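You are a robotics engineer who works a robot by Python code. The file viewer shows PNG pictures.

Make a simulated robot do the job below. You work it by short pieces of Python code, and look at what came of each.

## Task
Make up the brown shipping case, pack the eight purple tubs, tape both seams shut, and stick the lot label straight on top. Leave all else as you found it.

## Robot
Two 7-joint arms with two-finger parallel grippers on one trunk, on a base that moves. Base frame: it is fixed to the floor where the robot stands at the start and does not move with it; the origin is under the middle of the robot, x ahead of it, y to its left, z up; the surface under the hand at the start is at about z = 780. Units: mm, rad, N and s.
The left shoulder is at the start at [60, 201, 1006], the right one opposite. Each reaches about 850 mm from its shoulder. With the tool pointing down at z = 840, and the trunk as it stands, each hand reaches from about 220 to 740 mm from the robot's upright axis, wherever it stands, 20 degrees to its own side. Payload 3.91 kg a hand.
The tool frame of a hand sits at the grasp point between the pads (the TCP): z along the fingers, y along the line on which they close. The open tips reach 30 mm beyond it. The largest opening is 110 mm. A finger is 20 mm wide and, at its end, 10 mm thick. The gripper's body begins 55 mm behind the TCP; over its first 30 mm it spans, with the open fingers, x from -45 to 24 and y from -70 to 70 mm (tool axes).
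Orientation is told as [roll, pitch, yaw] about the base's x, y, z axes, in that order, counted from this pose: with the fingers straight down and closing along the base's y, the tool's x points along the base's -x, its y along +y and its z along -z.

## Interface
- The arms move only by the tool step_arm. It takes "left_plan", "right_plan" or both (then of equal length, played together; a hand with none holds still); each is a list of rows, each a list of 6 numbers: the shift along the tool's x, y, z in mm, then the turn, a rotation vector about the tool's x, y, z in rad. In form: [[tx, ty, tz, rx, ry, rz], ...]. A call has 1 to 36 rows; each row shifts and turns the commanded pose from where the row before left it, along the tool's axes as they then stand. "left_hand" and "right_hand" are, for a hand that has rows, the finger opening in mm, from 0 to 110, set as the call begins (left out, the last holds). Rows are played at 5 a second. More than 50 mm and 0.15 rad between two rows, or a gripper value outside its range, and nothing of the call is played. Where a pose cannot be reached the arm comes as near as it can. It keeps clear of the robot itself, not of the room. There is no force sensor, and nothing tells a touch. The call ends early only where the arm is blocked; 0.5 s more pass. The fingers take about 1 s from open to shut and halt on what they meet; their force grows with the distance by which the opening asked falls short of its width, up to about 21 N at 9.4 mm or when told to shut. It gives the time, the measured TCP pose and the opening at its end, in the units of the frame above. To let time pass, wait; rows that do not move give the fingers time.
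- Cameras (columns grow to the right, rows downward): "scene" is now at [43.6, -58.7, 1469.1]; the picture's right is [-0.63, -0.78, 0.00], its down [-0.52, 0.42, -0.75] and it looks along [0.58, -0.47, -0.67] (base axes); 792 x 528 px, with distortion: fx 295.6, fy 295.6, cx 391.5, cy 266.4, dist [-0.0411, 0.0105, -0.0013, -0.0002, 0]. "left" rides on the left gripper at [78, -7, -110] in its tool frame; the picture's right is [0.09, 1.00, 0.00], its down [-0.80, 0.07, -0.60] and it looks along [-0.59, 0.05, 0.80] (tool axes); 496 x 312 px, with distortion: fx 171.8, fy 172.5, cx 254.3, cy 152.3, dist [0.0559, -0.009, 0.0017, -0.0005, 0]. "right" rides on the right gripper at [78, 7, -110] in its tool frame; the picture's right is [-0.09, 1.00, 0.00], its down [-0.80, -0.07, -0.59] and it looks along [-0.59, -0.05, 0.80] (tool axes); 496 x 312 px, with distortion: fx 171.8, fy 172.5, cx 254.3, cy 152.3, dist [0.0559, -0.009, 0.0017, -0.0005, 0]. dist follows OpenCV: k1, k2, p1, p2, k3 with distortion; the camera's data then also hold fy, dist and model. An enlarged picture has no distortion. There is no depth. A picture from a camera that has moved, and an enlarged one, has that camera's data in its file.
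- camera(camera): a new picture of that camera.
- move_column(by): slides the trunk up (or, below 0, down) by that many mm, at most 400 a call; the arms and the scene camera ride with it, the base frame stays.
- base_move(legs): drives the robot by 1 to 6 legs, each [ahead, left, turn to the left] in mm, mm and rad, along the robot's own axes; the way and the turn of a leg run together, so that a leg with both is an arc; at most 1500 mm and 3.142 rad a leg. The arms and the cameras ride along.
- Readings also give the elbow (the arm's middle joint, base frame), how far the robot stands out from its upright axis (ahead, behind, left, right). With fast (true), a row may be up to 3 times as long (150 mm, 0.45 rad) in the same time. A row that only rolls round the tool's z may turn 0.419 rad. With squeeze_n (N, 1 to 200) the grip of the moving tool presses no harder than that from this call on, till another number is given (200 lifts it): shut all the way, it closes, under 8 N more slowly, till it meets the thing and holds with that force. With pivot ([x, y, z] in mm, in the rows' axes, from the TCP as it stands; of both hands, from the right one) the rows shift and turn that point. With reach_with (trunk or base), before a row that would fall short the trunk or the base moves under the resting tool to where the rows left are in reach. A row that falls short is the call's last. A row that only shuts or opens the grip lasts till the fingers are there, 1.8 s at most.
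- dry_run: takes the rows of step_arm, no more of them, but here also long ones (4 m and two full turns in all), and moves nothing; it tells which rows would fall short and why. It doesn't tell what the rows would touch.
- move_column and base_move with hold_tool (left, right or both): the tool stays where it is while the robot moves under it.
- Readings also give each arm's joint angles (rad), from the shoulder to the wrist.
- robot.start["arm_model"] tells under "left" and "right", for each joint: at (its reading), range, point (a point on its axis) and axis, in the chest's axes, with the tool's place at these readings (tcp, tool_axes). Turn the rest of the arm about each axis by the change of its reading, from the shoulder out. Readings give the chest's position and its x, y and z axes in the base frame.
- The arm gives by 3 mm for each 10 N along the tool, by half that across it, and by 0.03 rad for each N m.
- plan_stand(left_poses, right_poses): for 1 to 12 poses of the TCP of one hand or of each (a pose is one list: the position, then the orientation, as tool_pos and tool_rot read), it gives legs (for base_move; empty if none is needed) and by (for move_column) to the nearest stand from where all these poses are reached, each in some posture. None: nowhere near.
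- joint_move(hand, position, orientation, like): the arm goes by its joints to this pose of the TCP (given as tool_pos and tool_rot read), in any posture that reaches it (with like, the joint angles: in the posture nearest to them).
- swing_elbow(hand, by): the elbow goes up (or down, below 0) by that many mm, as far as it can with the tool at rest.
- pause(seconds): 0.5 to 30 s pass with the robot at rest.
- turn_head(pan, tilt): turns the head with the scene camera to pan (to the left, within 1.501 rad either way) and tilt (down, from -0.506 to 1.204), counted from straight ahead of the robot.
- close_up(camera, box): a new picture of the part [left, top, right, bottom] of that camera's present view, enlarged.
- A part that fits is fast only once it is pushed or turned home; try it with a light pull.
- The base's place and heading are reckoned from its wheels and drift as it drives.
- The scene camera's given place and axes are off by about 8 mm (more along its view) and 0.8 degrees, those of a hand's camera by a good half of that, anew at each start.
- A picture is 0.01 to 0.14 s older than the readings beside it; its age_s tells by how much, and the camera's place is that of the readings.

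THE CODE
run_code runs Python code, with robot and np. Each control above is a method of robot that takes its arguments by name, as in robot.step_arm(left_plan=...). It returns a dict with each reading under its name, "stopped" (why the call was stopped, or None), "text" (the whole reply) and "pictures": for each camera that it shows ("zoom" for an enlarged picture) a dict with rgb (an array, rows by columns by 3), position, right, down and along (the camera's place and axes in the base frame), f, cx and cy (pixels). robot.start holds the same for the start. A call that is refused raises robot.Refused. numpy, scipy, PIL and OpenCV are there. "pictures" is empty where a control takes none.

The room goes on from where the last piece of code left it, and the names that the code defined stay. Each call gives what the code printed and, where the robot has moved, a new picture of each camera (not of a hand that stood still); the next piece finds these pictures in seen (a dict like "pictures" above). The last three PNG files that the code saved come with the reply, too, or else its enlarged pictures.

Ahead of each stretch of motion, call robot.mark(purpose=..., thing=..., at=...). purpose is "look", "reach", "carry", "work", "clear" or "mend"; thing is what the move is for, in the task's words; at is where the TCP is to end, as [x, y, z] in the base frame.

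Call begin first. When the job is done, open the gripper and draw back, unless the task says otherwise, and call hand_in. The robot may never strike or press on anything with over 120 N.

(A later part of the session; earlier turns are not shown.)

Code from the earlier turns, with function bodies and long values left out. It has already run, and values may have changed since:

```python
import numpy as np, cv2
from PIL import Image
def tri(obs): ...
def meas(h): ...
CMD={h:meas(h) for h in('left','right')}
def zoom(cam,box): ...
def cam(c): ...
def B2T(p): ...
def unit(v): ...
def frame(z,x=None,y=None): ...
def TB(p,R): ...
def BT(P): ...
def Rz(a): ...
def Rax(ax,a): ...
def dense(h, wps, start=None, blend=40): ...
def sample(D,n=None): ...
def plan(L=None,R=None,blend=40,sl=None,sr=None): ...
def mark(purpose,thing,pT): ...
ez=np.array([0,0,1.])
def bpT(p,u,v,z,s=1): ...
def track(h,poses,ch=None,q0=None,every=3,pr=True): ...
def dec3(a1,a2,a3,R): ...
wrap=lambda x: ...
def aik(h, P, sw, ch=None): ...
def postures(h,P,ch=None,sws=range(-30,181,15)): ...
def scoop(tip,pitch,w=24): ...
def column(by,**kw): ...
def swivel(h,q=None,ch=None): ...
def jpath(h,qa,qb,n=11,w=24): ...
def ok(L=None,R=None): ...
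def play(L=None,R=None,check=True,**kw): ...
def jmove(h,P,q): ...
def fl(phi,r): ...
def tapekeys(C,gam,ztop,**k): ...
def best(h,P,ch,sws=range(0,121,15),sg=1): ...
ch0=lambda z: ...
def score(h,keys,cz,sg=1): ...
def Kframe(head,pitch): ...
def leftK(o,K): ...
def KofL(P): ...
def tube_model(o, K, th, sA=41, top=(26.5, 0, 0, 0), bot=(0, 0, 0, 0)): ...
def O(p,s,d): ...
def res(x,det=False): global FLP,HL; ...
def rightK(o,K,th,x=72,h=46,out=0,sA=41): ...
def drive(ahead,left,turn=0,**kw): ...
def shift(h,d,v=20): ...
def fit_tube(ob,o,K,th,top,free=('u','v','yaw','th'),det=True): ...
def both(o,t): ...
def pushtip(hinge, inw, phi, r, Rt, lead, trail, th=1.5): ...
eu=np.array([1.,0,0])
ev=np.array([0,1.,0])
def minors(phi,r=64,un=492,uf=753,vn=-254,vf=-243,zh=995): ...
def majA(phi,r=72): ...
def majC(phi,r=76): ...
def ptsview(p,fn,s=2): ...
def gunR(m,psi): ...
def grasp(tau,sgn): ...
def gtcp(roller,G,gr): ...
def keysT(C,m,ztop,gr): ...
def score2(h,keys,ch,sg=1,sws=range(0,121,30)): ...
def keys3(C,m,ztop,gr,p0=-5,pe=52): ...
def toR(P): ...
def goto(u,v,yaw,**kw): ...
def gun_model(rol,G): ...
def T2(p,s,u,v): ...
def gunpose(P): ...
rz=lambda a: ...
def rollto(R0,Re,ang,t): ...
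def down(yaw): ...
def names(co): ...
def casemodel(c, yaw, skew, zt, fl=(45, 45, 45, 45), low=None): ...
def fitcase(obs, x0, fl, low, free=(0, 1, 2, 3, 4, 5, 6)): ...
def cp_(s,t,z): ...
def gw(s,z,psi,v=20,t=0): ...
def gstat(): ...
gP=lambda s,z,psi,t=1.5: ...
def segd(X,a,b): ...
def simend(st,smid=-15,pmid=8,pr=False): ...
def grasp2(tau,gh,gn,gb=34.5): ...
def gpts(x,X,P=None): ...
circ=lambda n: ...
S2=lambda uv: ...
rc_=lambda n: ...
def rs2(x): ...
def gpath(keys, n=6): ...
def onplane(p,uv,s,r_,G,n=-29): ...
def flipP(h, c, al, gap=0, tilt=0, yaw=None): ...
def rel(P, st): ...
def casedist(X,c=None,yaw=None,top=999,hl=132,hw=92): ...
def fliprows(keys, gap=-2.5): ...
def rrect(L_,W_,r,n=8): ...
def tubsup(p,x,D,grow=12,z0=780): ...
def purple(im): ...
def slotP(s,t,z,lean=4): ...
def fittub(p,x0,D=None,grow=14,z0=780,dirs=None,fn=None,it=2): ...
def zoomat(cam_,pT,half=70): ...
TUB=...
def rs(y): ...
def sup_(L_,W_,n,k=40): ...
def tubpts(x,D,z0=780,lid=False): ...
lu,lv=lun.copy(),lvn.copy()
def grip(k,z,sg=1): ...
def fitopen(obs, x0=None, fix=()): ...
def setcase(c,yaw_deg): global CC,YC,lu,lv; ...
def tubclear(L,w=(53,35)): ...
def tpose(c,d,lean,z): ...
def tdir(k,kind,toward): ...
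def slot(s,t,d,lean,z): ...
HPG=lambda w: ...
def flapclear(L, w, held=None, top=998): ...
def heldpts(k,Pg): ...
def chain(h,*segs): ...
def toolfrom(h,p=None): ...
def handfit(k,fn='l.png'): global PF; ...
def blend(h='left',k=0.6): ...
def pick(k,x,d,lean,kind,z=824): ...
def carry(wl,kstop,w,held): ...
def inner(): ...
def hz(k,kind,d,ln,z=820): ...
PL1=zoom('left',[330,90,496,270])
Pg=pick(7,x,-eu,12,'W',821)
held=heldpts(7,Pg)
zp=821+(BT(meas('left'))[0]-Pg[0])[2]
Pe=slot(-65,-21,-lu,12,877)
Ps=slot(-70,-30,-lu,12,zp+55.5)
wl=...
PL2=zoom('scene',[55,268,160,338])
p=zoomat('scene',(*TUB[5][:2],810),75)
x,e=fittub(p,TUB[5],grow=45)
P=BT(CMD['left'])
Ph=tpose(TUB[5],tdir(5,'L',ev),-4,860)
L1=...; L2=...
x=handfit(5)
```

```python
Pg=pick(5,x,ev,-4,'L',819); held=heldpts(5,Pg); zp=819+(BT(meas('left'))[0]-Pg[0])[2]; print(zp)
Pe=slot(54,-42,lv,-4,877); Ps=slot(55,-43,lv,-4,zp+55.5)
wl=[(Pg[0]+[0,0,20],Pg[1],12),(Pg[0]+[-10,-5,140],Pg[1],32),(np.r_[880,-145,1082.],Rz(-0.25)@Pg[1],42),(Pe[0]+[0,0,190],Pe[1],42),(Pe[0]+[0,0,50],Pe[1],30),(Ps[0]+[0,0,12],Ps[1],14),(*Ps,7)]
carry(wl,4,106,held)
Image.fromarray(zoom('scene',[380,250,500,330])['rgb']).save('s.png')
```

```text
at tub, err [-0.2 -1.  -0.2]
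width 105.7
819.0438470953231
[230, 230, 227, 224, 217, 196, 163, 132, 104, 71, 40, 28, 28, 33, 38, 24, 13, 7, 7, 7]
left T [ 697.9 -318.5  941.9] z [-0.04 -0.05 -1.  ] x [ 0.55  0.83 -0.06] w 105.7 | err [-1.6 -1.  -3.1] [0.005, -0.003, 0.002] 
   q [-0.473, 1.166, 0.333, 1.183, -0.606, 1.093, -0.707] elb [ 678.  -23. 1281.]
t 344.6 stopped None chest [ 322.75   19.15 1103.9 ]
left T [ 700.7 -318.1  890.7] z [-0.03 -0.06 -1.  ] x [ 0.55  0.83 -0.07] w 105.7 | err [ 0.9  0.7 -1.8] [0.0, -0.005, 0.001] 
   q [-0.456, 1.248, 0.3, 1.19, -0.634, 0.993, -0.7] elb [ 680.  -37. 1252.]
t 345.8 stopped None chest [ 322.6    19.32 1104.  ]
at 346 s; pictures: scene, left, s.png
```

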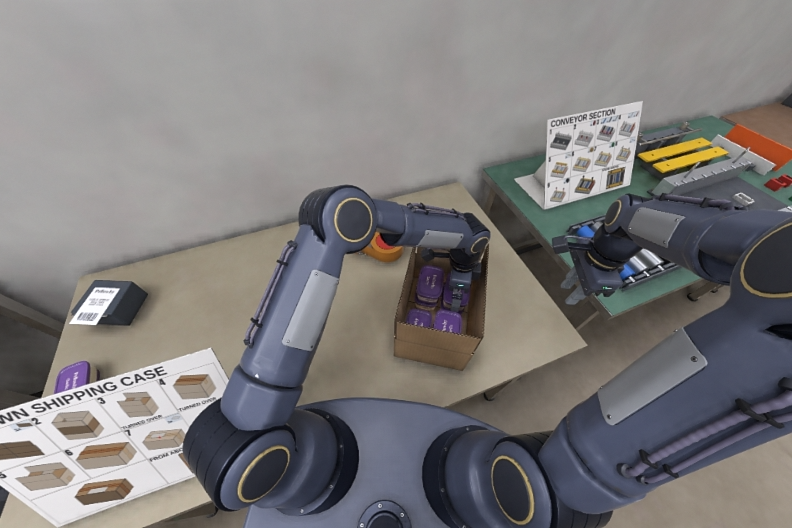

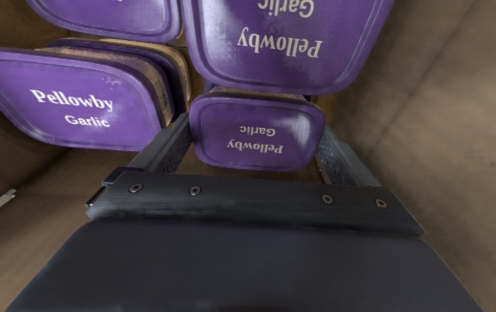

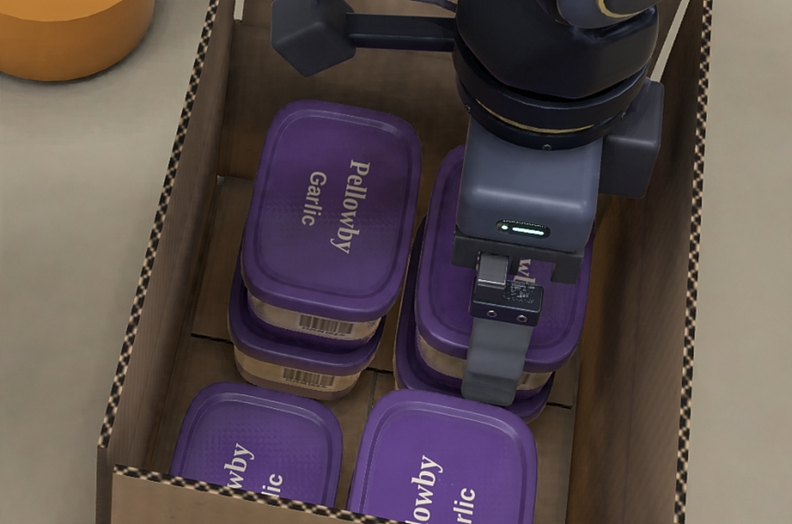

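```python
h2=lambda uv:((np.array(uv)+.5)/2-.5)
for nm,a,b in(('near right',(423,51),(620,836)),('far left',(373,243),(610,294))):
    print(nm,B2T(tri([(PL1,*a),(PL2,*h2(b))])[0]) if False else '')
for z in(850,860,865,870,880):
    C=np.array([bpT(PL2,*uv,z,2) for uv in[(213,823),(620,836),(984,305),(610,294)]])
    print(z,C[:,:2].round(0).tolist(),np.linalg.norm(C-np.roll(C,1,0),axis=1).round(1),bpT(PL1,423,51,z)[:2].round(0),bpT(PL1,373,243,z)[:2].round(0))
for uv in[(1130,838),(1407,385)]: print(bpT(PL2,*uv,780,2))
```

```text
near right 
far left 
850 [[972.0, 693.0], [943.0, 622.0], [1049.0, 580.0], [1078.0, 651.0]] [114.8  76.5 114.8  76.4] [940. 627.] [1078.  658.]
860 [[963.0, 683.0], [935.0, 614.0], [1040.0, 572.0], [1068.0, 641.0]] [113.2  75.5 113.2  75.4] [937. 615.] [1066.  643.]
865 [[959.0, 679.0], [930.0, 609.0], [1035.0, 568.0], [1063.0, 637.0]] [112.4  74.9 112.4  74.8] [935. 609.] [1060.  636.]
870 [[955.0, 674.0], [926.0, 605.0], [1030.0, 563.0], [1058.0, 632.0]] [111.6  74.4 111.6  74.3] [934. 602.] [1054.  629.]
880 [[946.0, 664.0], [918.0, 596.0], [1020.0, 555.0], [1048.0, 623.0]] [110.   73.3 110.   73.2] [931. 590.] [1042.  615.]
[963.56 587.42 780.  ]
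[1062.03  547.6   780.  ]
at 346 s; pictures: none, as the robot has not moved
```

```python
P=BT(CMD['left']); mark('clear','purple tub',P[0]+[0,0,170]); play([CMD['left']],lw=110,quiet=True)
Ph=tpose(TUB[8],tdir(8,'L',-ev),-7,872)
wl=[(P[0]+[0,0,25],P[1],16),(P[0]+[0,0,175],P[1],40),(np.r_[790,100,1095],down(-0.3),46),(np.r_[815,540,1080],Rz(-0.15)@Ph[1],46),(Ph[0]+[0,0,90],Ph[1],40),(*Ph,28)]
L,_=plan(L=wl,blend=60); print(len(L),flapclear(L,110)); o=track('left',L,every=4); ok(L)
print(np.array([BT(p)[1][:,0] for p in L[::4]]).round(2))
```

```text
38 [4, 4, 4, 8, 26, 45, 54, 44, 48, 52, 52, 57, 73, 95, 120, 149, 177, 206, 237, 268, 301, 335, 371, 408, 434, 455, 479, 506, 534, 565, 595, 622, 647, 672, 689, 692, 691, 690]
0 [-0.46  1.23  0.31  1.18 -0.62  1.03 -0.71] elb [ 680.  -33. 1259.] wr [ 708. -307. 1113.] 
4 [-0.5   1.01  0.38  1.1  -0.54  1.32 -0.76] elb [ 661.    5. 1319.] wr [ 710. -297. 1257.] 
8 [-0.39  0.68  0.28  1.48 -0.45  1.21 -0.32] elb [ 647.  103. 1378.] wr [ 730. -182. 1281.] 
12 [-0.27  0.39  0.13  1.75 -0.39  1.15 -0.  ] elb [ 608.  190. 1409.] wr [ 755.  -58. 1289.] 
16 [-0.12  0.17 -0.04  1.86 -0.37  1.16  0.23] elb [ 561.  248. 1420.] wr [ 782.   65. 1298.] 
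20 [ 0.06  0.01 -0.23  1.89 -0.39  1.15  0.42] elb [ 518.  278. 1421.] wr [ 791.  193. 1297.] 
24 [ 0.26  0.   -0.44  1.78 -0.36  1.1   0.55] elb [ 516.  279. 1421.] wr [ 797.  322. 1291.] 
28 [ 0.5   0.19 -0.63  1.5  -0.13  1.1   0.64] elb [ 575.  279. 1406.] wr [ 807.  450. 1286.] 
32 [ 0.88  0.53 -0.67  1.13  0.21  1.13  0.61] elb [ 658.  330. 1334.] wr [ 812.  581. 1231.] 
36 [ 1.1   0.81 -0.6   0.94  0.35  1.05  0.58] elb [ 688.  383. 1249.] wr [ 811.  640. 1121.] 
37 [ 1.11  0.85 -0.59  0.94  0.37  1.    0.58] elb [ 692.  388. 1234.] wr [ 811.  640. 1093.] 
[[ 0.55  0.83 -0.07]
 [ 0.55  0.83 -0.07]
 [ 0.02  1.   -0.05]
 [-0.52  0.86 -0.03]
 [-0.9   0.45 -0.  ]
 [-0.99 -0.1  -0.02]
 [-0.78 -0.62 -0.07]
 [-0.33 -0.94 -0.11]
 [ 0.03 -0.99 -0.12]
 [ 0.1  -0.99 -0.12]]
at 346 s; pictures: scene, left
```

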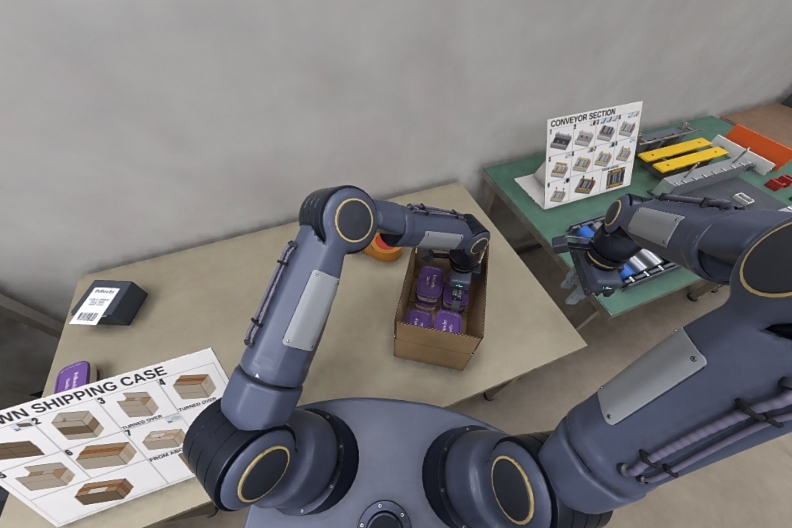

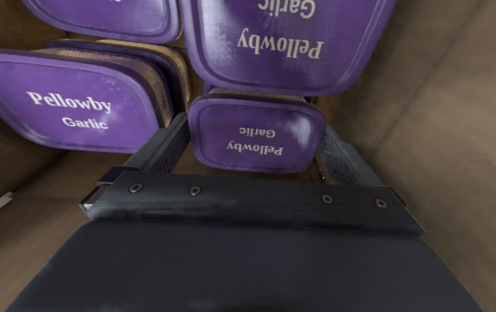

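```python
wl=[(P[0]+[0,0,25],P[1],20),(P[0]+[0,0,170],P[1],44),(np.r_[790,100,1092],down(-0.3),47),(np.r_[815,550,1060],Rz(-0.15)@Ph[1],47),(Ph[0]+[0,0,70],Ph[1],46),(*Ph,35)]
L,_=plan(L=wl,blend=70); print(len(L),min(flapclear(L,110)[5:]))
mark('reach','purple tub',Ph[0]); play(L)
p=cam('left'); Image.fromarray(p['rgb']).resize((992,624),Image.BICUBIC).save('l0.png')
x=handfit(8)
```

```text
35 41
left T [810.2 664.5 891.9] z [-0.01  0.12 -0.99] x [ 0.1  -0.99 -0.12] w 110.4 | err [ 2.  -0.4  2. ] [0.001, 0.001, -0.003] 
   q [1.114, 0.843, -0.581, 0.944, 0.354, 0.998, 0.578] elb [ 692.  388. 1237.]
t 354.4 stopped None chest [ 322.94   21.48 1101.7 ]
hand cam [806.77 673.49   0.12] 2.93 shift [-1.23  6.49  0.02] tub in tool [-0.4  0.9 66.6]
at 354 s; pictures: scene, left, l0.png, l.png
```

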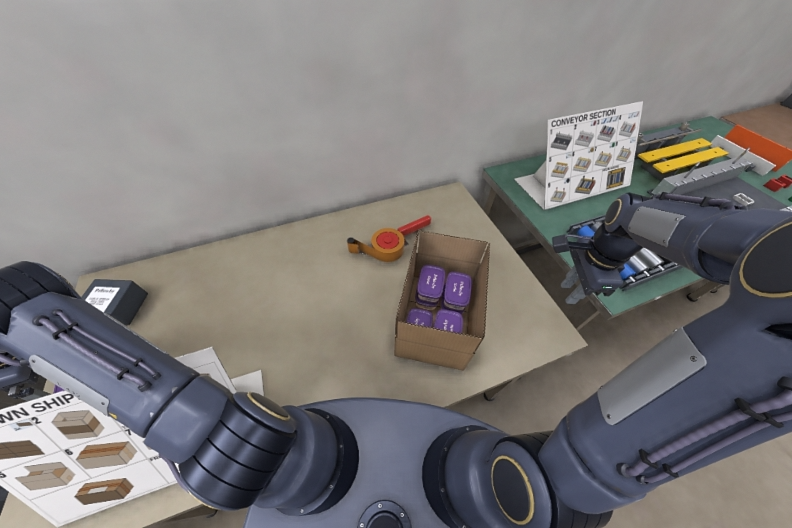

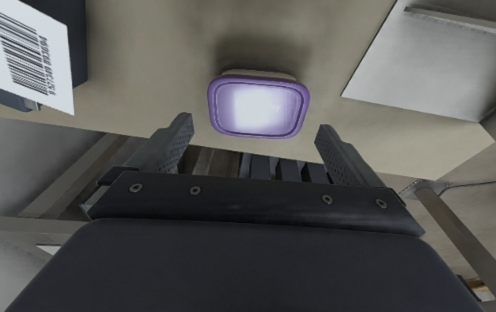

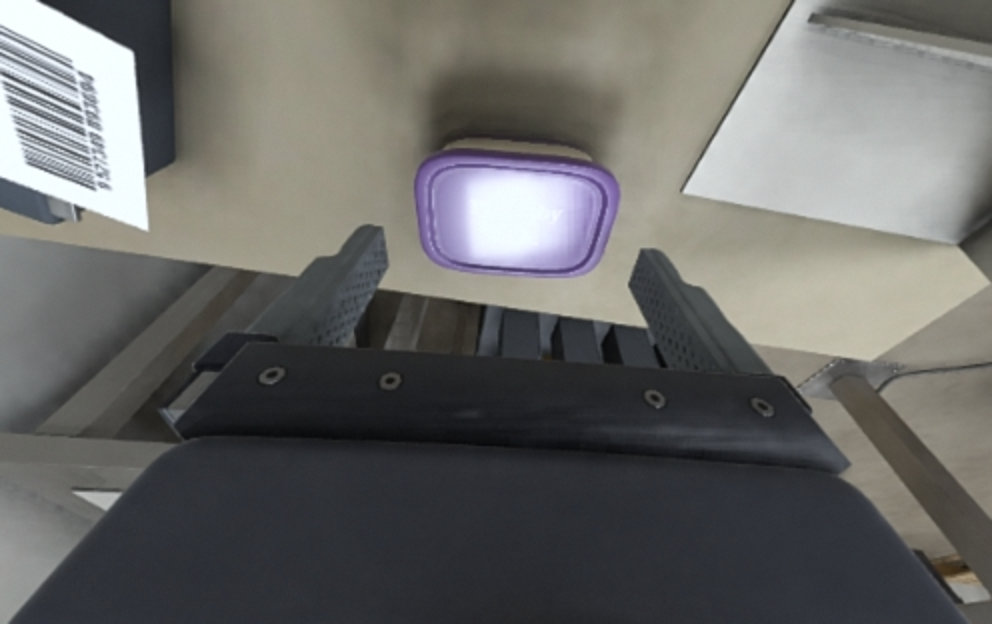

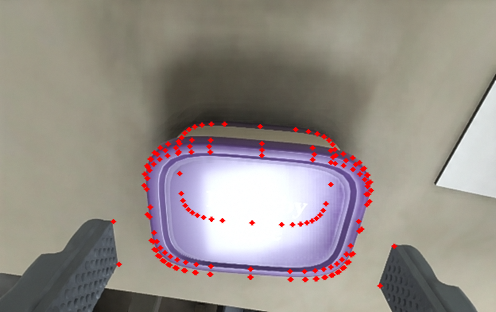

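```python
PL3=zoom('left',[0,0,200,126]); Image.fromarray(PL3['rgb']).resize((992,624),Image.BICUBIC).save('lab3.png')
x=x+[0,-1.5,0]
Pg=pick(8,x,-ev,-7,'L',819); held=heldpts(8,Pg); zp=819+(BT(meas('left'))[0]-Pg[0])[2]; print(zp)
Pe=slot(-54,45,-lv,-7,877); Ps=slot(-57,45.5,-lv,-7,zp+55)
wl=[(Pg[0]+[0,0,20],Pg[1],12),(Pg[0]+[8,-15,150],Pg[1],32),(np.r_[815,420,1080.],Rz(-0.1)@Pg[1],44),(np.r_[745,20,1090.],Rz(-0.5)@Pg[1],45),(Pe[0]+[0,0,190],Pe[1],42),(Pe[0]+[0,0,55],Pe[1],30),(Ps[0]+[0,0,22],Ps[1],14),(*Ps,7)]
L,_=plan(L=wl[:6],blend=45); print(len(L)); _=track('left',L,every=6)
carry(wl,5,106,held)
```

```text
at tub, err [ 1.7 -0.4  0.9]
width 105.6
819.9341692704562
30
0 [ 1.14  0.93 -0.56  0.91  0.38  0.95  0.59] elb [ 696.  400. 1208.] wr [ 810.  645. 1052.] 
6 [ 0.85  0.53 -0.68  1.18  0.2   1.09  0.69] elb [ 663.  327. 1330.] wr [ 817.  572. 1213.] 
12 [ 0.01  0.02 -0.69  1.78 -0.41  1.11  1.42] elb [ 522.  279. 1419.] wr [ 801.  323. 1285.] 
18 [-0.41  0.12 -0.28  1.96 -0.47  1.19  2.05] elb [ 540.  254. 1422.] wr [ 749.   61. 1292.] 
24 [-0.74  0.58 -0.03  1.64 -0.36  1.26  2.34] elb [ 579.  102. 1410.] wr [ 658. -174. 1289.] 
29 [-0.73  0.87 -0.06  1.7  -0.42  0.91  2.44] elb [ 599.   16. 1365.] wr [ 642. -209. 1153.] 
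[695, 694, 691, 690, 688, 673, 639, 604, 570, 537, 505, 468, 428, 389, 352, 316, 284, 246, 206, 166, 127, 89, 54, 32, 30, 16, 15, 7, 7, 7]
left T [ 656.7 -190.8  947.2] z [ 0.07  0.1  -0.99] x [-0.55 -0.83 -0.12] w 105.6 | err [ 0.7 -2.8 -2.7] [0.002, 0.001, -0.0] 
   q [-0.705, 0.869, -0.021, 1.71, -0.454, 0.915, 2.463] elb [ 609.   17. 1364.]
t 364.5 stopped None chest [ 324.39   19.6  1102.1 ]
left T [ 652.6 -185.   892.4] z [ 0.07  0.1  -0.99] x [-0.55 -0.82 -0.12] w 105.6 | err [-1.1  1.  -0.4] [0.003, -0.001, -0.002] 
   q [-0.691, 0.986, -0.047, 1.74, -0.501, 0.768, 2.515] elb [ 614.  -13. 1344.]
t 366.2 stopped None chest [ 323.08   18.72 1105.3 ]
at 366 s; pictures: scene, left, lab3.png
```

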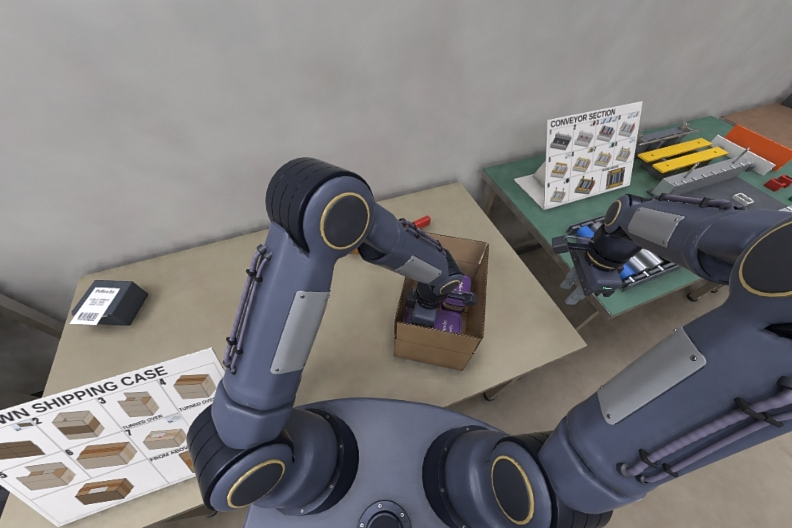

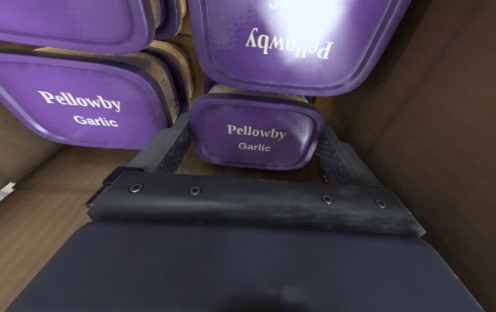

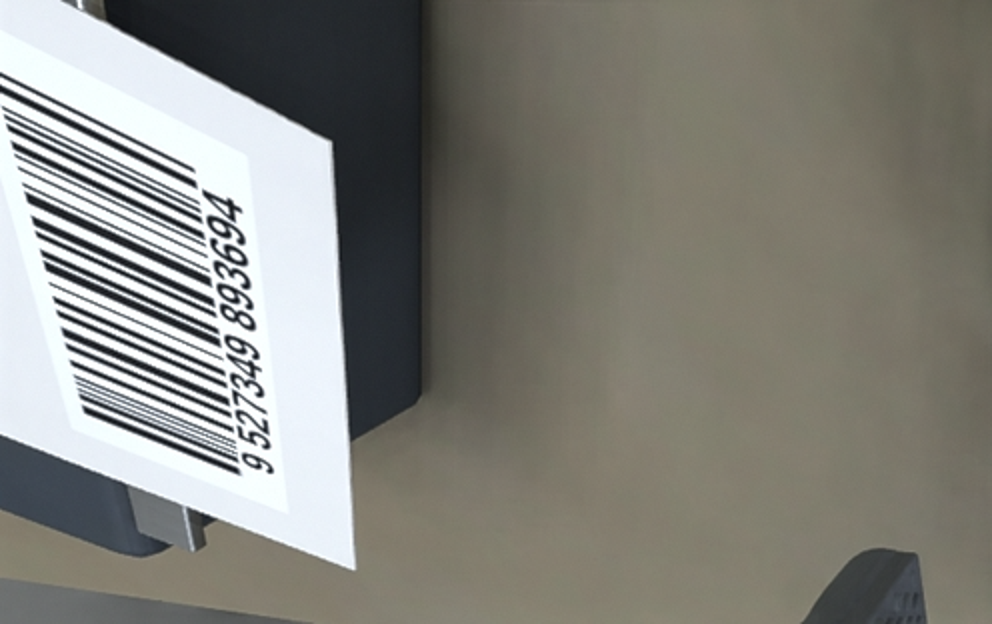

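```python
import linecache
out=''
for i in range(76,135):
    src=linecache.cache['code%d'%i][2]
    if any('play(' in l or 'goto(' in l or 'column(' in l for l in src):
        out+='#### %d\n'%i+''.join(l for l in src if not(l.startswith('Image.') or 'zoom(' in l and 'play' not in l))+'\n'
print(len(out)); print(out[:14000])
```

```text
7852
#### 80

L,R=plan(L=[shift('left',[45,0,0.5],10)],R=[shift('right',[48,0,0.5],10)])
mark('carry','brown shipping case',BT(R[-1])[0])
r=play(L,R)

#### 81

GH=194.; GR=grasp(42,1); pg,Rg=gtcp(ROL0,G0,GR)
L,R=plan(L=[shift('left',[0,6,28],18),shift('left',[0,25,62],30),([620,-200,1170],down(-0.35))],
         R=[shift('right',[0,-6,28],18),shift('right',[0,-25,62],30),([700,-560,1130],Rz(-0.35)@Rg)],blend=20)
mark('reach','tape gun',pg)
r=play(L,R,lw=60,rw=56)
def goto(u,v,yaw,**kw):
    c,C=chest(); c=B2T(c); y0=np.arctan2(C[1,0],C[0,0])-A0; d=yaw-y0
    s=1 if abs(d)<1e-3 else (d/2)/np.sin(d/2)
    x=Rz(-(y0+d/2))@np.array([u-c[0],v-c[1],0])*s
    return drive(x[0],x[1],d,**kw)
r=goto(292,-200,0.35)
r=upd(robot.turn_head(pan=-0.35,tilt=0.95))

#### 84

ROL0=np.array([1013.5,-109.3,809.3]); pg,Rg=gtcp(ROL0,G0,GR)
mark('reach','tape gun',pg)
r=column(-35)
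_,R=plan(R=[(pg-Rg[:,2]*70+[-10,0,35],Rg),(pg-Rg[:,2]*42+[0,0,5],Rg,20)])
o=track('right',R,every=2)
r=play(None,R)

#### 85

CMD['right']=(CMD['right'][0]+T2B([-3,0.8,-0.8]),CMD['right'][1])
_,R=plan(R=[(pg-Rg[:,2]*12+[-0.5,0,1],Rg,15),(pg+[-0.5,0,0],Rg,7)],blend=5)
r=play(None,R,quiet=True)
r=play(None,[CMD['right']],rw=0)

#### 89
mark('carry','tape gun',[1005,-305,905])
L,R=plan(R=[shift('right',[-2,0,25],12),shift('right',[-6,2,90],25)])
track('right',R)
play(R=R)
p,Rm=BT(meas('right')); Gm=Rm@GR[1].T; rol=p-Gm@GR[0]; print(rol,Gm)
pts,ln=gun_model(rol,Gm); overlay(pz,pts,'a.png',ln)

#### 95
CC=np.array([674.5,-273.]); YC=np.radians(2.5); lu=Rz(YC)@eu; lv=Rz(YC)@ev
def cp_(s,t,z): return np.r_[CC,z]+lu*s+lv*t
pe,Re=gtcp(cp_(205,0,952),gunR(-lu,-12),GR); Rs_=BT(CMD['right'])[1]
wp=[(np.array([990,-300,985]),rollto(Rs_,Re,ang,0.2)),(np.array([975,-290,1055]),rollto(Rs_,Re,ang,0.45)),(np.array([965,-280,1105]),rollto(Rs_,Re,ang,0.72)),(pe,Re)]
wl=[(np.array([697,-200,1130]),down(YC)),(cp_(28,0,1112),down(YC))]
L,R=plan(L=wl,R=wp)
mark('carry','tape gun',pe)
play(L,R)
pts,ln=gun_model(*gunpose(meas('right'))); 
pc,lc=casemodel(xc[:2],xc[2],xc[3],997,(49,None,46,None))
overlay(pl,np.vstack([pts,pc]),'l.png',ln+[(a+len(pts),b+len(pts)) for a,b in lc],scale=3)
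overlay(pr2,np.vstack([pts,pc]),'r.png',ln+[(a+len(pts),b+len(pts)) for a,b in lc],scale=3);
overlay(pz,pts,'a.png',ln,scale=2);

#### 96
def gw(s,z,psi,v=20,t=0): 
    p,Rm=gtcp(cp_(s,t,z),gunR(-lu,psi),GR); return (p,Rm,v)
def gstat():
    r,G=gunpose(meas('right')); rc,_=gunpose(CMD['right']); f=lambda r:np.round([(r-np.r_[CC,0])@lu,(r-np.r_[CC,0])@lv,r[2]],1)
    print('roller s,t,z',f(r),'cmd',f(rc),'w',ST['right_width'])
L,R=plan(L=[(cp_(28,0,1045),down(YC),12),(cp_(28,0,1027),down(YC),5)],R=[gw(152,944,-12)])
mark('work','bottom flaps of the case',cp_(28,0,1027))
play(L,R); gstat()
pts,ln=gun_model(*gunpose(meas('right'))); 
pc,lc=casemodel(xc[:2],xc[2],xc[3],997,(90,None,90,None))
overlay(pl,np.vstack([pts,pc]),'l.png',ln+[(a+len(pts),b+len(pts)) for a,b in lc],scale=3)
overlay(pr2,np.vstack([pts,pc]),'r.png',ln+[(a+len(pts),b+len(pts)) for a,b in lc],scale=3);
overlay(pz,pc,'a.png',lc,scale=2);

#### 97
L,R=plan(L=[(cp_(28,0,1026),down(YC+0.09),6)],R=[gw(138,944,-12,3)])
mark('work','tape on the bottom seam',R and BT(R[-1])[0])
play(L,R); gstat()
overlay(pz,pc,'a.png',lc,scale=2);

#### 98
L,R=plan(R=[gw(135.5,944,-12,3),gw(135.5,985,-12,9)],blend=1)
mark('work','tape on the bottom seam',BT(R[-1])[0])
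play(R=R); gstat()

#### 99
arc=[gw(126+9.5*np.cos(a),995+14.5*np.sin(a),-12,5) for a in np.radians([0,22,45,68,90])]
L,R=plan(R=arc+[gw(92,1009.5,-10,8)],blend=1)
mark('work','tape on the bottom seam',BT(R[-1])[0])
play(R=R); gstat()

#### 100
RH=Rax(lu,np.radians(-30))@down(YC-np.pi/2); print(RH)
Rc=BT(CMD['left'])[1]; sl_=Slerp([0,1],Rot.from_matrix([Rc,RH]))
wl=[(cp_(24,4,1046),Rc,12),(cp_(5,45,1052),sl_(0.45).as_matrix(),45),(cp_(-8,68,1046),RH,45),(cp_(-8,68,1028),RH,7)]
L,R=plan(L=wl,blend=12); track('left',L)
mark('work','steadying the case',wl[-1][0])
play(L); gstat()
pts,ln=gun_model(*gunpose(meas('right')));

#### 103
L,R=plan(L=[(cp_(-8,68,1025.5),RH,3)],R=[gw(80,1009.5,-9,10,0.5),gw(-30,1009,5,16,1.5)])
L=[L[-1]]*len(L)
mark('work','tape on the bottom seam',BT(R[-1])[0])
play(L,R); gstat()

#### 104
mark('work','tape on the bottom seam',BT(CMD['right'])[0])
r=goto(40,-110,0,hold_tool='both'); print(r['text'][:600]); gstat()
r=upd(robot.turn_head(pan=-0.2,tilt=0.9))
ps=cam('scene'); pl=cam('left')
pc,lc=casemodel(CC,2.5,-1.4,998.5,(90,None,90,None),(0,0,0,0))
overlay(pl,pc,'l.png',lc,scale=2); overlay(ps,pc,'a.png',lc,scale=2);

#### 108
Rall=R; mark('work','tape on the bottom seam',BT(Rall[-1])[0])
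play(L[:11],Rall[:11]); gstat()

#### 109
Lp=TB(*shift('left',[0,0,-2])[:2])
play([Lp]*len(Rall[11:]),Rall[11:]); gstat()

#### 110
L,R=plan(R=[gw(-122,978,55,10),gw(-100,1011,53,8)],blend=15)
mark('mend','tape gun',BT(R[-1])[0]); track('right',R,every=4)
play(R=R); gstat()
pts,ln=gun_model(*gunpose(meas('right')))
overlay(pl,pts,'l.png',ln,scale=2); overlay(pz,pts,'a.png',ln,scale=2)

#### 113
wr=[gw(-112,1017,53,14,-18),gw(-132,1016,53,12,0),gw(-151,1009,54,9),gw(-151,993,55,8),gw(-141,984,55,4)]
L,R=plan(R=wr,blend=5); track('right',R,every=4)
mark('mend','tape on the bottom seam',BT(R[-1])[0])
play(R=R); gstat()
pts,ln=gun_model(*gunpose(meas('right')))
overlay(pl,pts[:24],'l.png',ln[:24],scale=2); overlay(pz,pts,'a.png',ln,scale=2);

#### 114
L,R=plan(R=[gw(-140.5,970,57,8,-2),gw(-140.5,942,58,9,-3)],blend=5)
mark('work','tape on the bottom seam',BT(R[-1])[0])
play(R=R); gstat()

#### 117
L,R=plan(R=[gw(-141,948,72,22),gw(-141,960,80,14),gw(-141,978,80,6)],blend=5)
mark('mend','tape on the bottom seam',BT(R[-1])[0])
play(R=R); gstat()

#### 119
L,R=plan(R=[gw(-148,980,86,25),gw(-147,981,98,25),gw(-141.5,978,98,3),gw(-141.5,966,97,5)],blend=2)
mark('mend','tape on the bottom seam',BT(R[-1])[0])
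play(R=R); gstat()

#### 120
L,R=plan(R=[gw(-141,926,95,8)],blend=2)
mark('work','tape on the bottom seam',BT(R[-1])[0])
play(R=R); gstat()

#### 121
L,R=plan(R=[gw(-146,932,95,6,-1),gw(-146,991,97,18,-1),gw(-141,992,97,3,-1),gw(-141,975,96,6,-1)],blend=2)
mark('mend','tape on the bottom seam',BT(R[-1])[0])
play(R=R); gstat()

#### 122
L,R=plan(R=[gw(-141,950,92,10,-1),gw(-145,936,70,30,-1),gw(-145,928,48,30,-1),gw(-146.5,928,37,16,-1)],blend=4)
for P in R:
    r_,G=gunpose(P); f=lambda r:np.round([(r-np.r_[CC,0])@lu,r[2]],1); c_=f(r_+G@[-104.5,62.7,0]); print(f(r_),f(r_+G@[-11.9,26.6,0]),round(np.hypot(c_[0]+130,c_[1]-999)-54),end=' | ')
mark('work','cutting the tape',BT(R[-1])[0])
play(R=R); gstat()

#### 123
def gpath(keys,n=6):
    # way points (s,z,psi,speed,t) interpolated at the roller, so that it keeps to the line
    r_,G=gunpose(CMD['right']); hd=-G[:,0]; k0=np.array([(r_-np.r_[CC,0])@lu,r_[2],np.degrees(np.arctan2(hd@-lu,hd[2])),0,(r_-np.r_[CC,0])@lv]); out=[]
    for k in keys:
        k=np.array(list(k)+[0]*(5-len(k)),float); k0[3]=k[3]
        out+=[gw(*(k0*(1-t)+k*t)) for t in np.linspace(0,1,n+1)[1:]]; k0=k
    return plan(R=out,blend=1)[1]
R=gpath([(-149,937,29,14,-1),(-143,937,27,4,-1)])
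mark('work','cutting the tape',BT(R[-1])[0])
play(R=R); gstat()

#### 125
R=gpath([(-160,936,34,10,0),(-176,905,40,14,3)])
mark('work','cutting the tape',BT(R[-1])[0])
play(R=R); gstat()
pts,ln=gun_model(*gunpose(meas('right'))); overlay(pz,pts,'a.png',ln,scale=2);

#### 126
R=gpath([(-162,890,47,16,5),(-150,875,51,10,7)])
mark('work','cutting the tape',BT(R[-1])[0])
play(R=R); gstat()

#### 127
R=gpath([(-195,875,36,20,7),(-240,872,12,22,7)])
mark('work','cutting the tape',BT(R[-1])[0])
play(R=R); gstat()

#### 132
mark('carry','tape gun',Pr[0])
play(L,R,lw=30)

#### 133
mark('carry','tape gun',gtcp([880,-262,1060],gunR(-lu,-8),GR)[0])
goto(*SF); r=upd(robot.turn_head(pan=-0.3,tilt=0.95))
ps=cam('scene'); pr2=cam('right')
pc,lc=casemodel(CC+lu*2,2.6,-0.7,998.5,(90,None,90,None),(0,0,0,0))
at 366 s; pictures: none, as the robot has not moved
```

```python
print(out[14000:])
```

```text
at 366 s; pictures: none, as the robot has not moved
```

```python
from scipy.spatial import cKDTree
def box(x,y,z,n=8):
    g=[np.linspace(a,b,max(2,int(abs(b-a)/n)+1)) for a,b in(x,y,z)]; return np.stack(np.meshgrid(*g),-1).reshape(-1,3)
def hand(w):
    f=[box((-10,10),(s*w/2,s*(w/2+10)),(8,30)) for s in(1,-1)]+[box((-10,10),(s*w/2,s*(w/2+15)),(-55,8)) for s in(1,-1)]
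    b=max(57,w/2+15)
    return np.vstack(f+[box((-24,24),(-b,b),(-85,-55)),box((-24,24),(-57,57),(-125,-85)),box((-45,-24),(-20,20),(-110,-60)),box((65,105),(-20,20),(-145,-100)),box((24,70),(-10,10),(-145,-125)),box((-36,36),(-36,36),(-230,-125))])
def hh(L,R,wl,wr):
    A,B=hand(wl),hand(wr); n=max(len(L),len(R)); out=[]
    for i in range(n):
        a,b=L[min(i,len(L)-1)],R[min(i,len(R)-1)]; out.append(int(cKDTree(a[0]+A@a[1].T).query(b[0]+B@b[1].T)[0].min()))
    return out
def tl(d,lean,axis=None): 
    Rm=frame(-ez,x=d); return Rm if not lean else Rax(unit(np.cross(ez,axis)),np.radians(lean))@Rm   # body leans toward axis
ZS,ZL=905.,908.5
def fB(phi,t=37): return pushtip(cp_(130.5,t,ZS),-lu,phi,75.5,tl(-lv,0),[0,-55,30],[0,-65,30])
def fD(phi): 
    k=np.clip(phi/90,0,1); return pushtip(cp_(-130.5,-23,ZS),lu,phi,62-14*k,tl(-lu,15*k,-lu),[-10,0,30],[10,0,30])
RCn=tl(-lv,52,-lv)
def fC(phi): return pushtip(cp_(-68,-90,ZL),lv,phi,64,RCn,[-10,0,30],[10,0,30])
def fA(phi): return pushtip(cp_(35,90,ZL),-lv,phi,60,tl(-lu,0),[0,30,30],[0,40,30])
print(RCn.round(2),tl(-lu,15,-lu).round(2),tl(-lu,0)[:,1]@lv)
P=BT(CMD['left']); b0=fB(-9); d0=fD(-13)
wl=[(P[0]+[0,0,25],P[1],18),(P[0]+[0,0,152],P[1],40),(np.r_[b0[0][:2],1048],b0[1],36),(*b0,18)]
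wr=[(cp_(-130,-125,1062),tl(-lu,0)@Rz(0.55),45),(np.r_[d0[0][:2],1040],d0[1],40),(*d0,22)]
L,R=plan(L=wl,R=wr,blend=22); print(len(L),flapclear(L,110),flapclear(R,30),hh(L,R,110,30))
ol=track('left',L,every=5); orr=track('right',R,every=4); ok(L,R)
Lb=[TB(*fB(p)) for p in(-5,-1,3,8,14,21,29,37,46,55,64,73,81,87,91)]; Rd=[TB(*fD(p)) for p in(-4,6,18,32,46,59,71,81,88,92,93,93,93,93,93)]
print(hh(Lb,Rd,110,30)); ol2=track('left',Lb,q0=ol[-1][0],every=7); or2=track('right',Rd,q0=orr[-1][0],every=7)
c0=fC(-14); d1=fD(93)
D=dense('right',[(d1[0]+[0,0,35]-lu*8,d1[1],22),(d1[0]+[0,0,112]-lu*25-lv*15,d1[1],40),(cp_(-100,-150,1040),Rz(-0.5)@tl(-lv,30,-lv),45),(*c0,40)],d1,30); R3=sample(D)
print(flapclear(R3,30),hh(Lb[-1:],R3,110,30)); or3=track('right',R3,q0=or2[-1][0],every=4)
Rc=[TB(*fC(p)) for p in(-5,6,19,33,47,60,72,82,88,91)]; print(hh(Lb[-1:],Rc,110,30)); or4=track('right',Rc,q0=or3[-1][0],every=4)
```

```text
[[-0.34 -0.83  0.44]
 [-0.51  0.55  0.66]
 [-0.79  0.   -0.62]] [[-0.8   0.55  0.22]
 [ 0.54  0.83 -0.14]
 [-0.26  0.   -0.97]] 1.0
13 [2, 2, 2, 2, 7, 26, 39, 41, 28, 19, 22, 22, 22] [140, 115, 91, 69, 49, 35, 30, 26, 20, 17, 15, 14, 14] [117, 93, 62, 47, 21, 22, 50, 69, 85, 112, 128, 130, 130]
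0 [-0.69  0.96 -0.04  1.74 -0.49  0.8   2.5 ] elb [ 613.   -7. 1348.] wr [ 640. -207. 1110.] 
5 [-0.7   0.72  0.03  1.59 -0.4   1.17  2.38] elb [ 596.   57. 1393.] wr [ 653. -213. 1248.] 
10 [-0.54  0.99  0.05  1.07 -0.35  1.29  2.14] elb [ 651.    4. 1329.] wr [ 771. -271. 1243.] 
12 [-0.53  1.03  0.05  1.1  -0.36  1.23  2.15] elb [ 656.   -2. 1320.] wr [ 772. -272. 1214.] 
0 [-0.26  0.27 -0.58  1.86 -0.23  0.96  1.24] elb [ 327. -306. 1419.] wr [ 534. -456. 1240.] 
4 [-0.5   0.03 -0.42  2.17 -0.4   1.02  1.18] elb [ 246. -291. 1424.] wr [ 509. -331. 1260.] 
8 [-0.68  0.08 -0.24  2.26 -0.36  0.98  1.05] elb [ 265. -286. 1428.] wr [ 519. -231. 1255.] 
12 [-0.71  0.31 -0.19  2.31 -0.37  0.74  0.96] elb [ 339. -263. 1431.] wr [ 535. -186. 1200.] 
[116, 101, 88, 74, 63, 54, 47, 42, 36, 28, 22, 18, 16, 16, 16]
0 [-0.53  1.01  0.05  1.13 -0.36  1.21  2.16] elb [ 654.    0. 1324.] wr [ 767. -269. 1215.] 
7 [-0.56  0.91  0.04  1.39 -0.37  1.07  2.24] elb [ 639.   21. 1350.] wr [ 724. -240. 1201.] 
14 [-0.57  0.95  0.01  1.56 -0.4   0.87  2.31] elb [ 641.    9. 1341.] wr [ 698. -223. 1140.] 
0 [-0.7   0.32 -0.19  2.28 -0.36  0.75  0.93] elb [ 343. -264. 1430.] wr [ 543. -192. 1202.] 
7 [-0.84  0.55 -0.44  2.33 -0.72  0.33  1.25] elb [ 405. -216. 1421.] wr [ 542. -191. 1142.] 
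14 [-0.91  0.59 -0.51  2.36 -0.77  0.27  1.32] elb [ 411. -199. 1420.] wr [ 536. -188. 1135.] 
[8, 10, 8, 16, 17, 15, 16, 15, 13, 19, 26, 29, 24, 20, 18, 17, 15] [18, 32, 38, 48, 56, 65, 74, 74, 76, 79, 84, 85, 81, 77, 76, 76, 78]
0 [-0.91  0.49 -0.46  2.36 -0.74  0.37  1.28] elb [ 385. -215. 1428.] wr [ 533. -185. 1155.] 
4 [-0.9   0.02 -0.39  2.38 -0.64  0.72  0.89] elb [ 244. -289. 1425.] wr [ 486. -214. 1243.] 
8 [-0.82 -0.19 -0.71  2.43 -0.45  0.56 -0.19] elb [ 179. -311. 1401.] wr [ 439. -303. 1229.] 
12 [-1.28 -0.36 -1.47  2.32 -0.17  0.64 -1.2 ] elb [ 163. -367. 1363.] wr [ 423. -394. 1193.] 
16 [-1.65 -0.84 -1.87  2.1  -0.31  0.83 -1.55] elb [ 170. -477. 1233.] wr [ 455. -464. 1107.] 
[70, 62, 56, 47, 39, 35, 35, 38, 40, 41]
0 [-1.68 -0.83 -1.87  2.12 -0.31  0.8  -1.53] elb [ 176. -479. 1235.] wr [ 461. -456. 1109.] 
4 [-1.86 -0.86 -1.98  2.18 -0.36  0.62 -1.43] elb [ 220. -494. 1229.] wr [ 489. -414. 1092.] 
8 [-1.93 -0.92 -2.09  2.18 -0.42  0.53 -1.43] elb [ 240. -504. 1212.] wr [ 496. -403. 1064.] 
9 [-1.94 -0.92 -2.09  2.18 -0.42  0.53 -1.43] elb [ 241. -505. 1210.] wr [ 496. -403. 1062.]
at 366 s; pictures: scene
```

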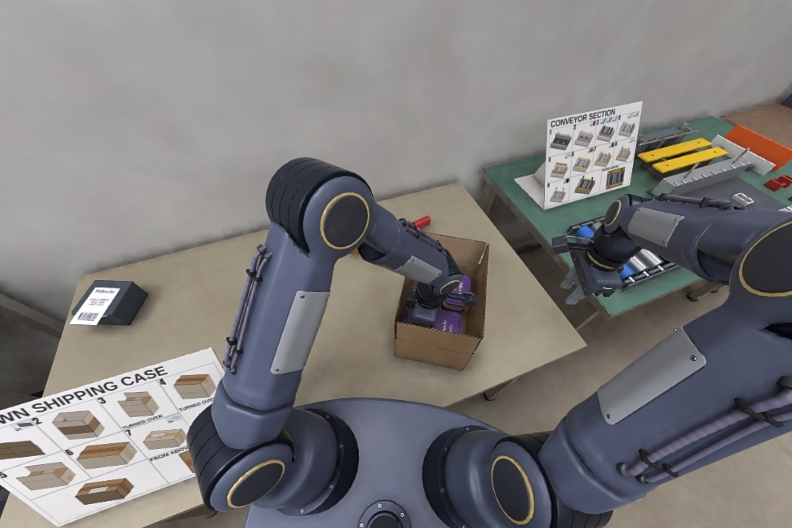

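```python
RCn=tl(-lv,48,-lv)
def fC(phi): return pushtip(cp_(72,-90,ZL),lv,phi,62,RCn,[-10,0,30],[10,0,30])
def fA(phi): return pushtip(cp_(-30,90,ZL),-lv,phi,60,tl(-lu,0),[0,30,30],[0,40,30])
wr=[(cp_(-60,-255,1050),tl(-lu,0)@Rz(1.0),30),(cp_(-135,-125,1060),tl(-lu,0)@Rz(0.45),42),(np.r_[d0[0][:2],1040],d0[1],40),(*d0,22)]
L,R=plan(L=wl,R=wr,blend=22); print(len(L),flapclear(L,110),flapclear(R,30),hh(L,R,110,30))
assert min(hh(L,R,110,30))>35
mark('clear','purple tub',P[0]+[0,0,150]); play([CMD['left']],lw=110,quiet=True)
mark('reach','short top flaps of the brown shipping case',b0[0]); play(L,R)
Image.fromarray(zoom('scene',[350,215,545,375])['rgb']).save('s.png')
```

```text
15 [2, 2, 2, 2, 2, 7, 28, 39, 41, 36, 19, 22, 22, 22, 22] [160, 155, 151, 146, 133, 104, 76, 50, 32, 27, 21, 17, 15, 14, 14] [131, 120, 102, 88, 78, 76, 54, 56, 74, 91, 103, 124, 130, 130, 130]
left T [ 771.  -269.9 1006.1] z [ 0.01  0.01 -1.  ] x [-0.56 -0.83 -0.01] w 109.9 | err [-0.6  2.1 -3.2] [0.006, -0.006, -0.001] 
   q [-0.538, 1.016, 0.033, 1.126, -0.354, 1.213, 2.152] elb [ 653.   -1. 1319.]
right T [ 536.7 -184.3  995. ] z [ 0. -0. -1.] x [-0.83  0.55 -0.  ] w 29.6 | err [ 2.   2.1 -0.1] [-0.003, -0.001, -0.001] 
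   q [-0.66, 0.305, -0.117, 2.309, -0.396, 0.752, 1.002] elb [ 338. -267. 1428.]
t 370.9 stopped None chest [ 323.68   19.92 1104.3 ]
at 371 s; pictures: scene, right, left, s.png
```

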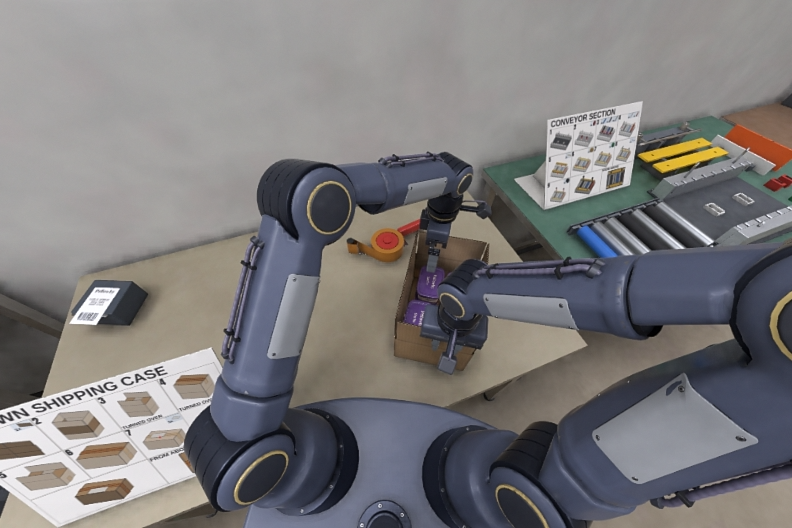

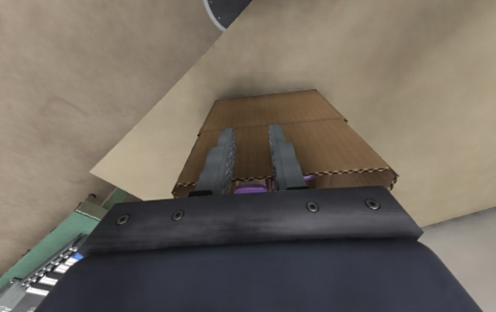

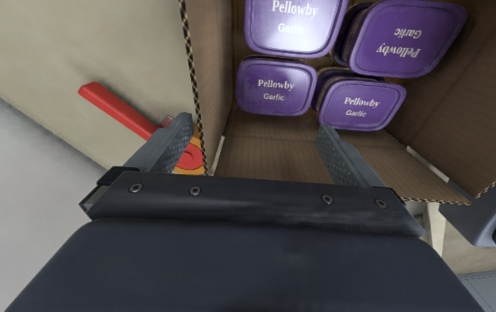

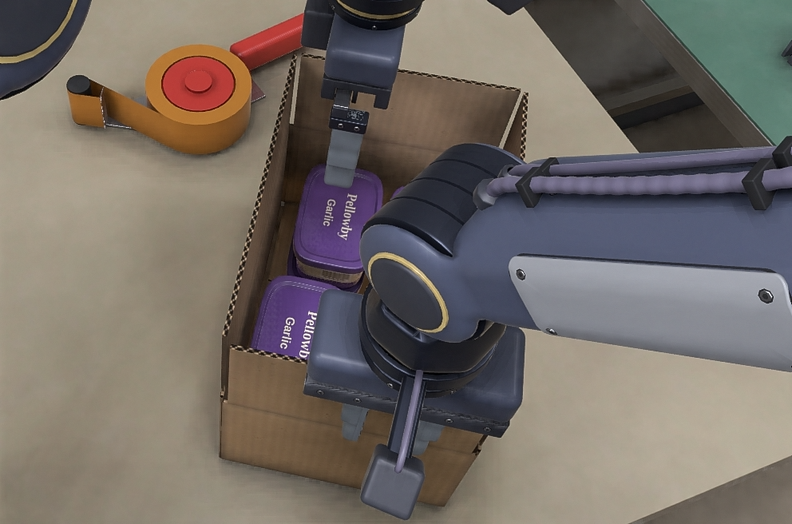

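```python
def fD(phi): 
    k=np.clip(phi/90,0,1); return pushtip(cp_(-130.5,-23,ZS),lu,phi,62-20*k,tl(-lu,15*k,-lu),[-10,0,30],[10,0,30])
Lb=[TB(*fB(p)) for p in(-5,-1,3,8,14,21,29,37,46,55,64,73,81,87,91)]; Rd=[TB(*fD(p)) for p in(-4,6,18,32,46,59,71,81,88,91,92,92,92,92,92)]
print(hh(Lb,Rd,110,30))
mark('work','short top flaps of the brown shipping case',BT(Lb[-1])[0]); play(Lb,Rd)
Image.fromarray(zoom('left',[60,0,440,240])['rgb']).resize((992,624),Image.BICUBIC).save('l.png')
```

```text
[116, 101, 88, 76, 65, 57, 51, 46, 41, 33, 26, 21, 19, 18, 18]
left T [ 698.5 -220.9  935.2] z [ 0.01 -0.   -1.  ] x [-0.56 -0.83 -0.  ] w 109.2 | err [ 0.9  1.9 -0.2] [-0.001, -0.009, -0.003] 
   q [-0.585, 0.939, 0.005, 1.574, -0.401, 0.864, 2.316] elb [ 639.   12. 1345.]
right T [ 577.4 -213.1  937. ] z [ 0.22 -0.15 -0.96] x [-0.8   0.53 -0.26] w 29.6 | err [ 1.7  0.6 -0.3] [-0.004, -0.005, 0.002] 
   q [-0.901, 0.567, -0.469, 2.377, -0.871, 0.284, 1.433] elb [ 406. -202. 1418.]
t 374.3 stopped None chest [ 323.53   20.09 1104.3 ]
at 374 s; pictures: scene, right, left, l.png
```

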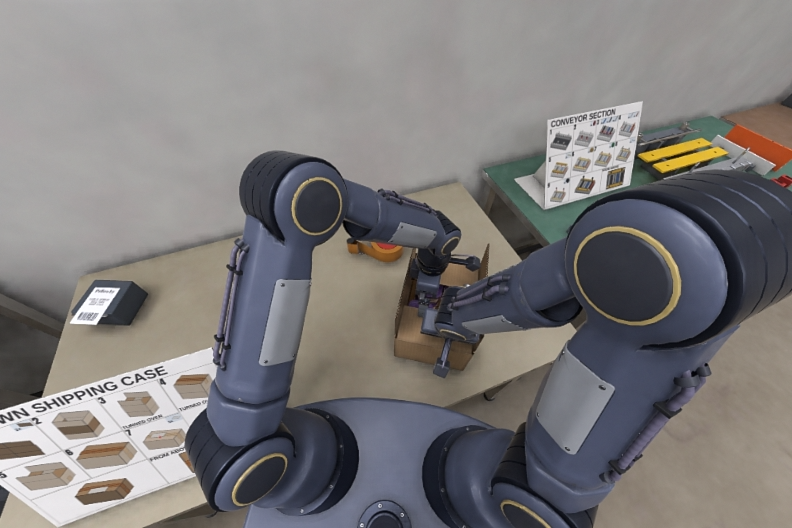

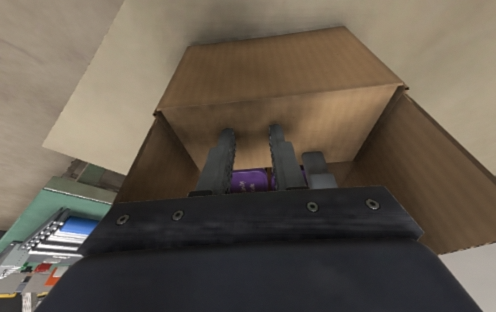

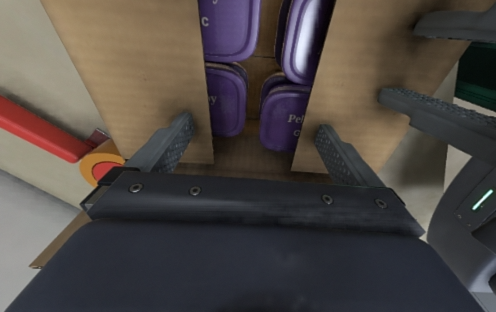

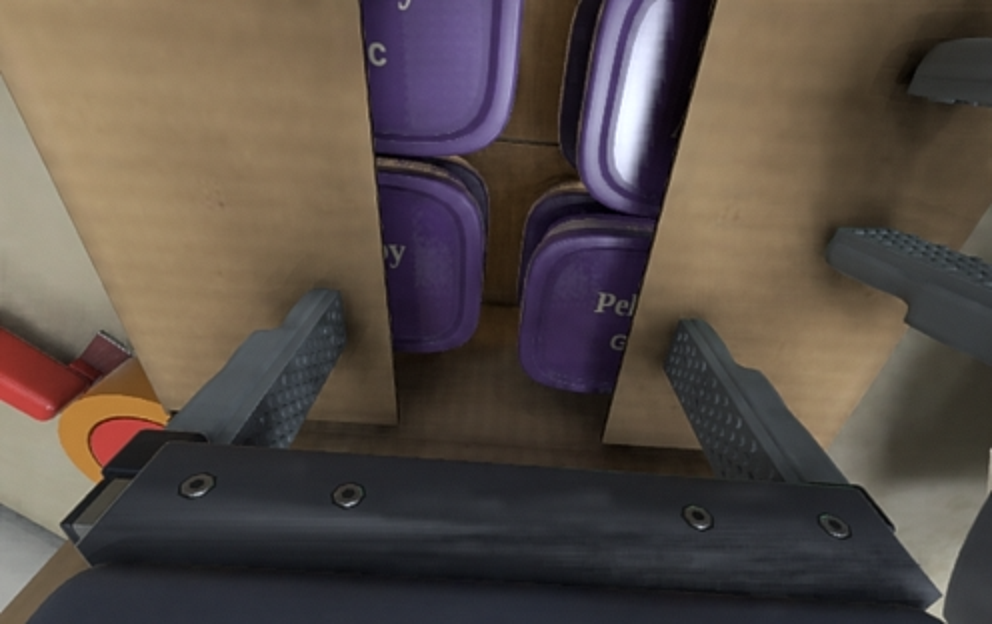

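```python
c0=fC(-15); d1=BT(CMD['right'])
wr=[(d1[0]+[0,0,35]-lu*8,d1[1],24),(d1[0]+[0,0,114]-lu*22-lv*12,d1[1],42),(cp_(-95,-150,1052),Rz(0.55)@tl(-lu,8,-lv),46),(cp_(20,-175,1025),Rz(-0.3)@tl(-lv,32,-lv),46),(*c0,42)]
_,R3=plan(R=wr,blend=40); print(len(R3),flapclear(R3,30),hh([CMD['left']],R3,110,30)); or3=track('right',R3,every=4); ok(None,R3)
Rc=[TB(*fC(p)) for p in(-6,5,18,32,46,59,71,81,87,90)]; print(hh([CMD['left']],Rc,110,30)); or4=track('right',Rc,q0=or3[-1][0],every=4)
```

```text
17 [10, 3, 4, 21, 22, 24, 28, 38, 40, 42, 44, 47, 50, 48, 39, 27, 16] [23, 37, 43, 57, 70, 66, 67, 70, 70, 71, 71, 72, 77, 79, 76, 76, 79]
0 [-0.86  0.46 -0.39  2.37 -0.81  0.41  1.35] elb [ 377. -227. 1428.] wr [ 527. -181. 1159.] 
4 [-0.69  0.02 -0.34  2.28 -0.43  0.85  0.53] elb [ 246. -288. 1424.] wr [ 505. -254. 1254.] 
8 [-0.43  0.09 -0.53  2.1  -0.14  0.93 -0.59] elb [ 269. -291. 1425.] wr [ 510. -376. 1247.] 
12 [-0.09  0.26 -0.47  1.95  0.38  0.84 -1.67] elb [ 321. -318. 1414.] wr [ 510. -459. 1210.] 
16 [ 0.22  0.65 -0.25  1.6   0.71  1.14 -2.27] elb [ 411. -394. 1342.] wr [ 577. -534. 1118.] 
[72, 64, 57, 44, 36, 34, 36, 38, 39, 40]
0 [ 0.2   0.65 -0.25  1.62  0.72  1.12 -2.26] elb [ 412. -391. 1344.] wr [ 582. -526. 1120.] 
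4 [ 0.13  0.7  -0.21  1.66  0.77  1.   -2.25] elb [ 431. -384. 1339.] wr [ 610. -484. 1103.] 
8 [ 0.14  0.76 -0.19  1.67  0.8   0.94 -2.29] elb [ 446. -390. 1324.] wr [ 617. -473. 1077.] 
9 [ 0.14  0.76 -0.18  1.67  0.8   0.94 -2.3 ] elb [ 447. -390. 1322.] wr [ 617. -473. 1075.]
at 374 s; pictures: scene
```

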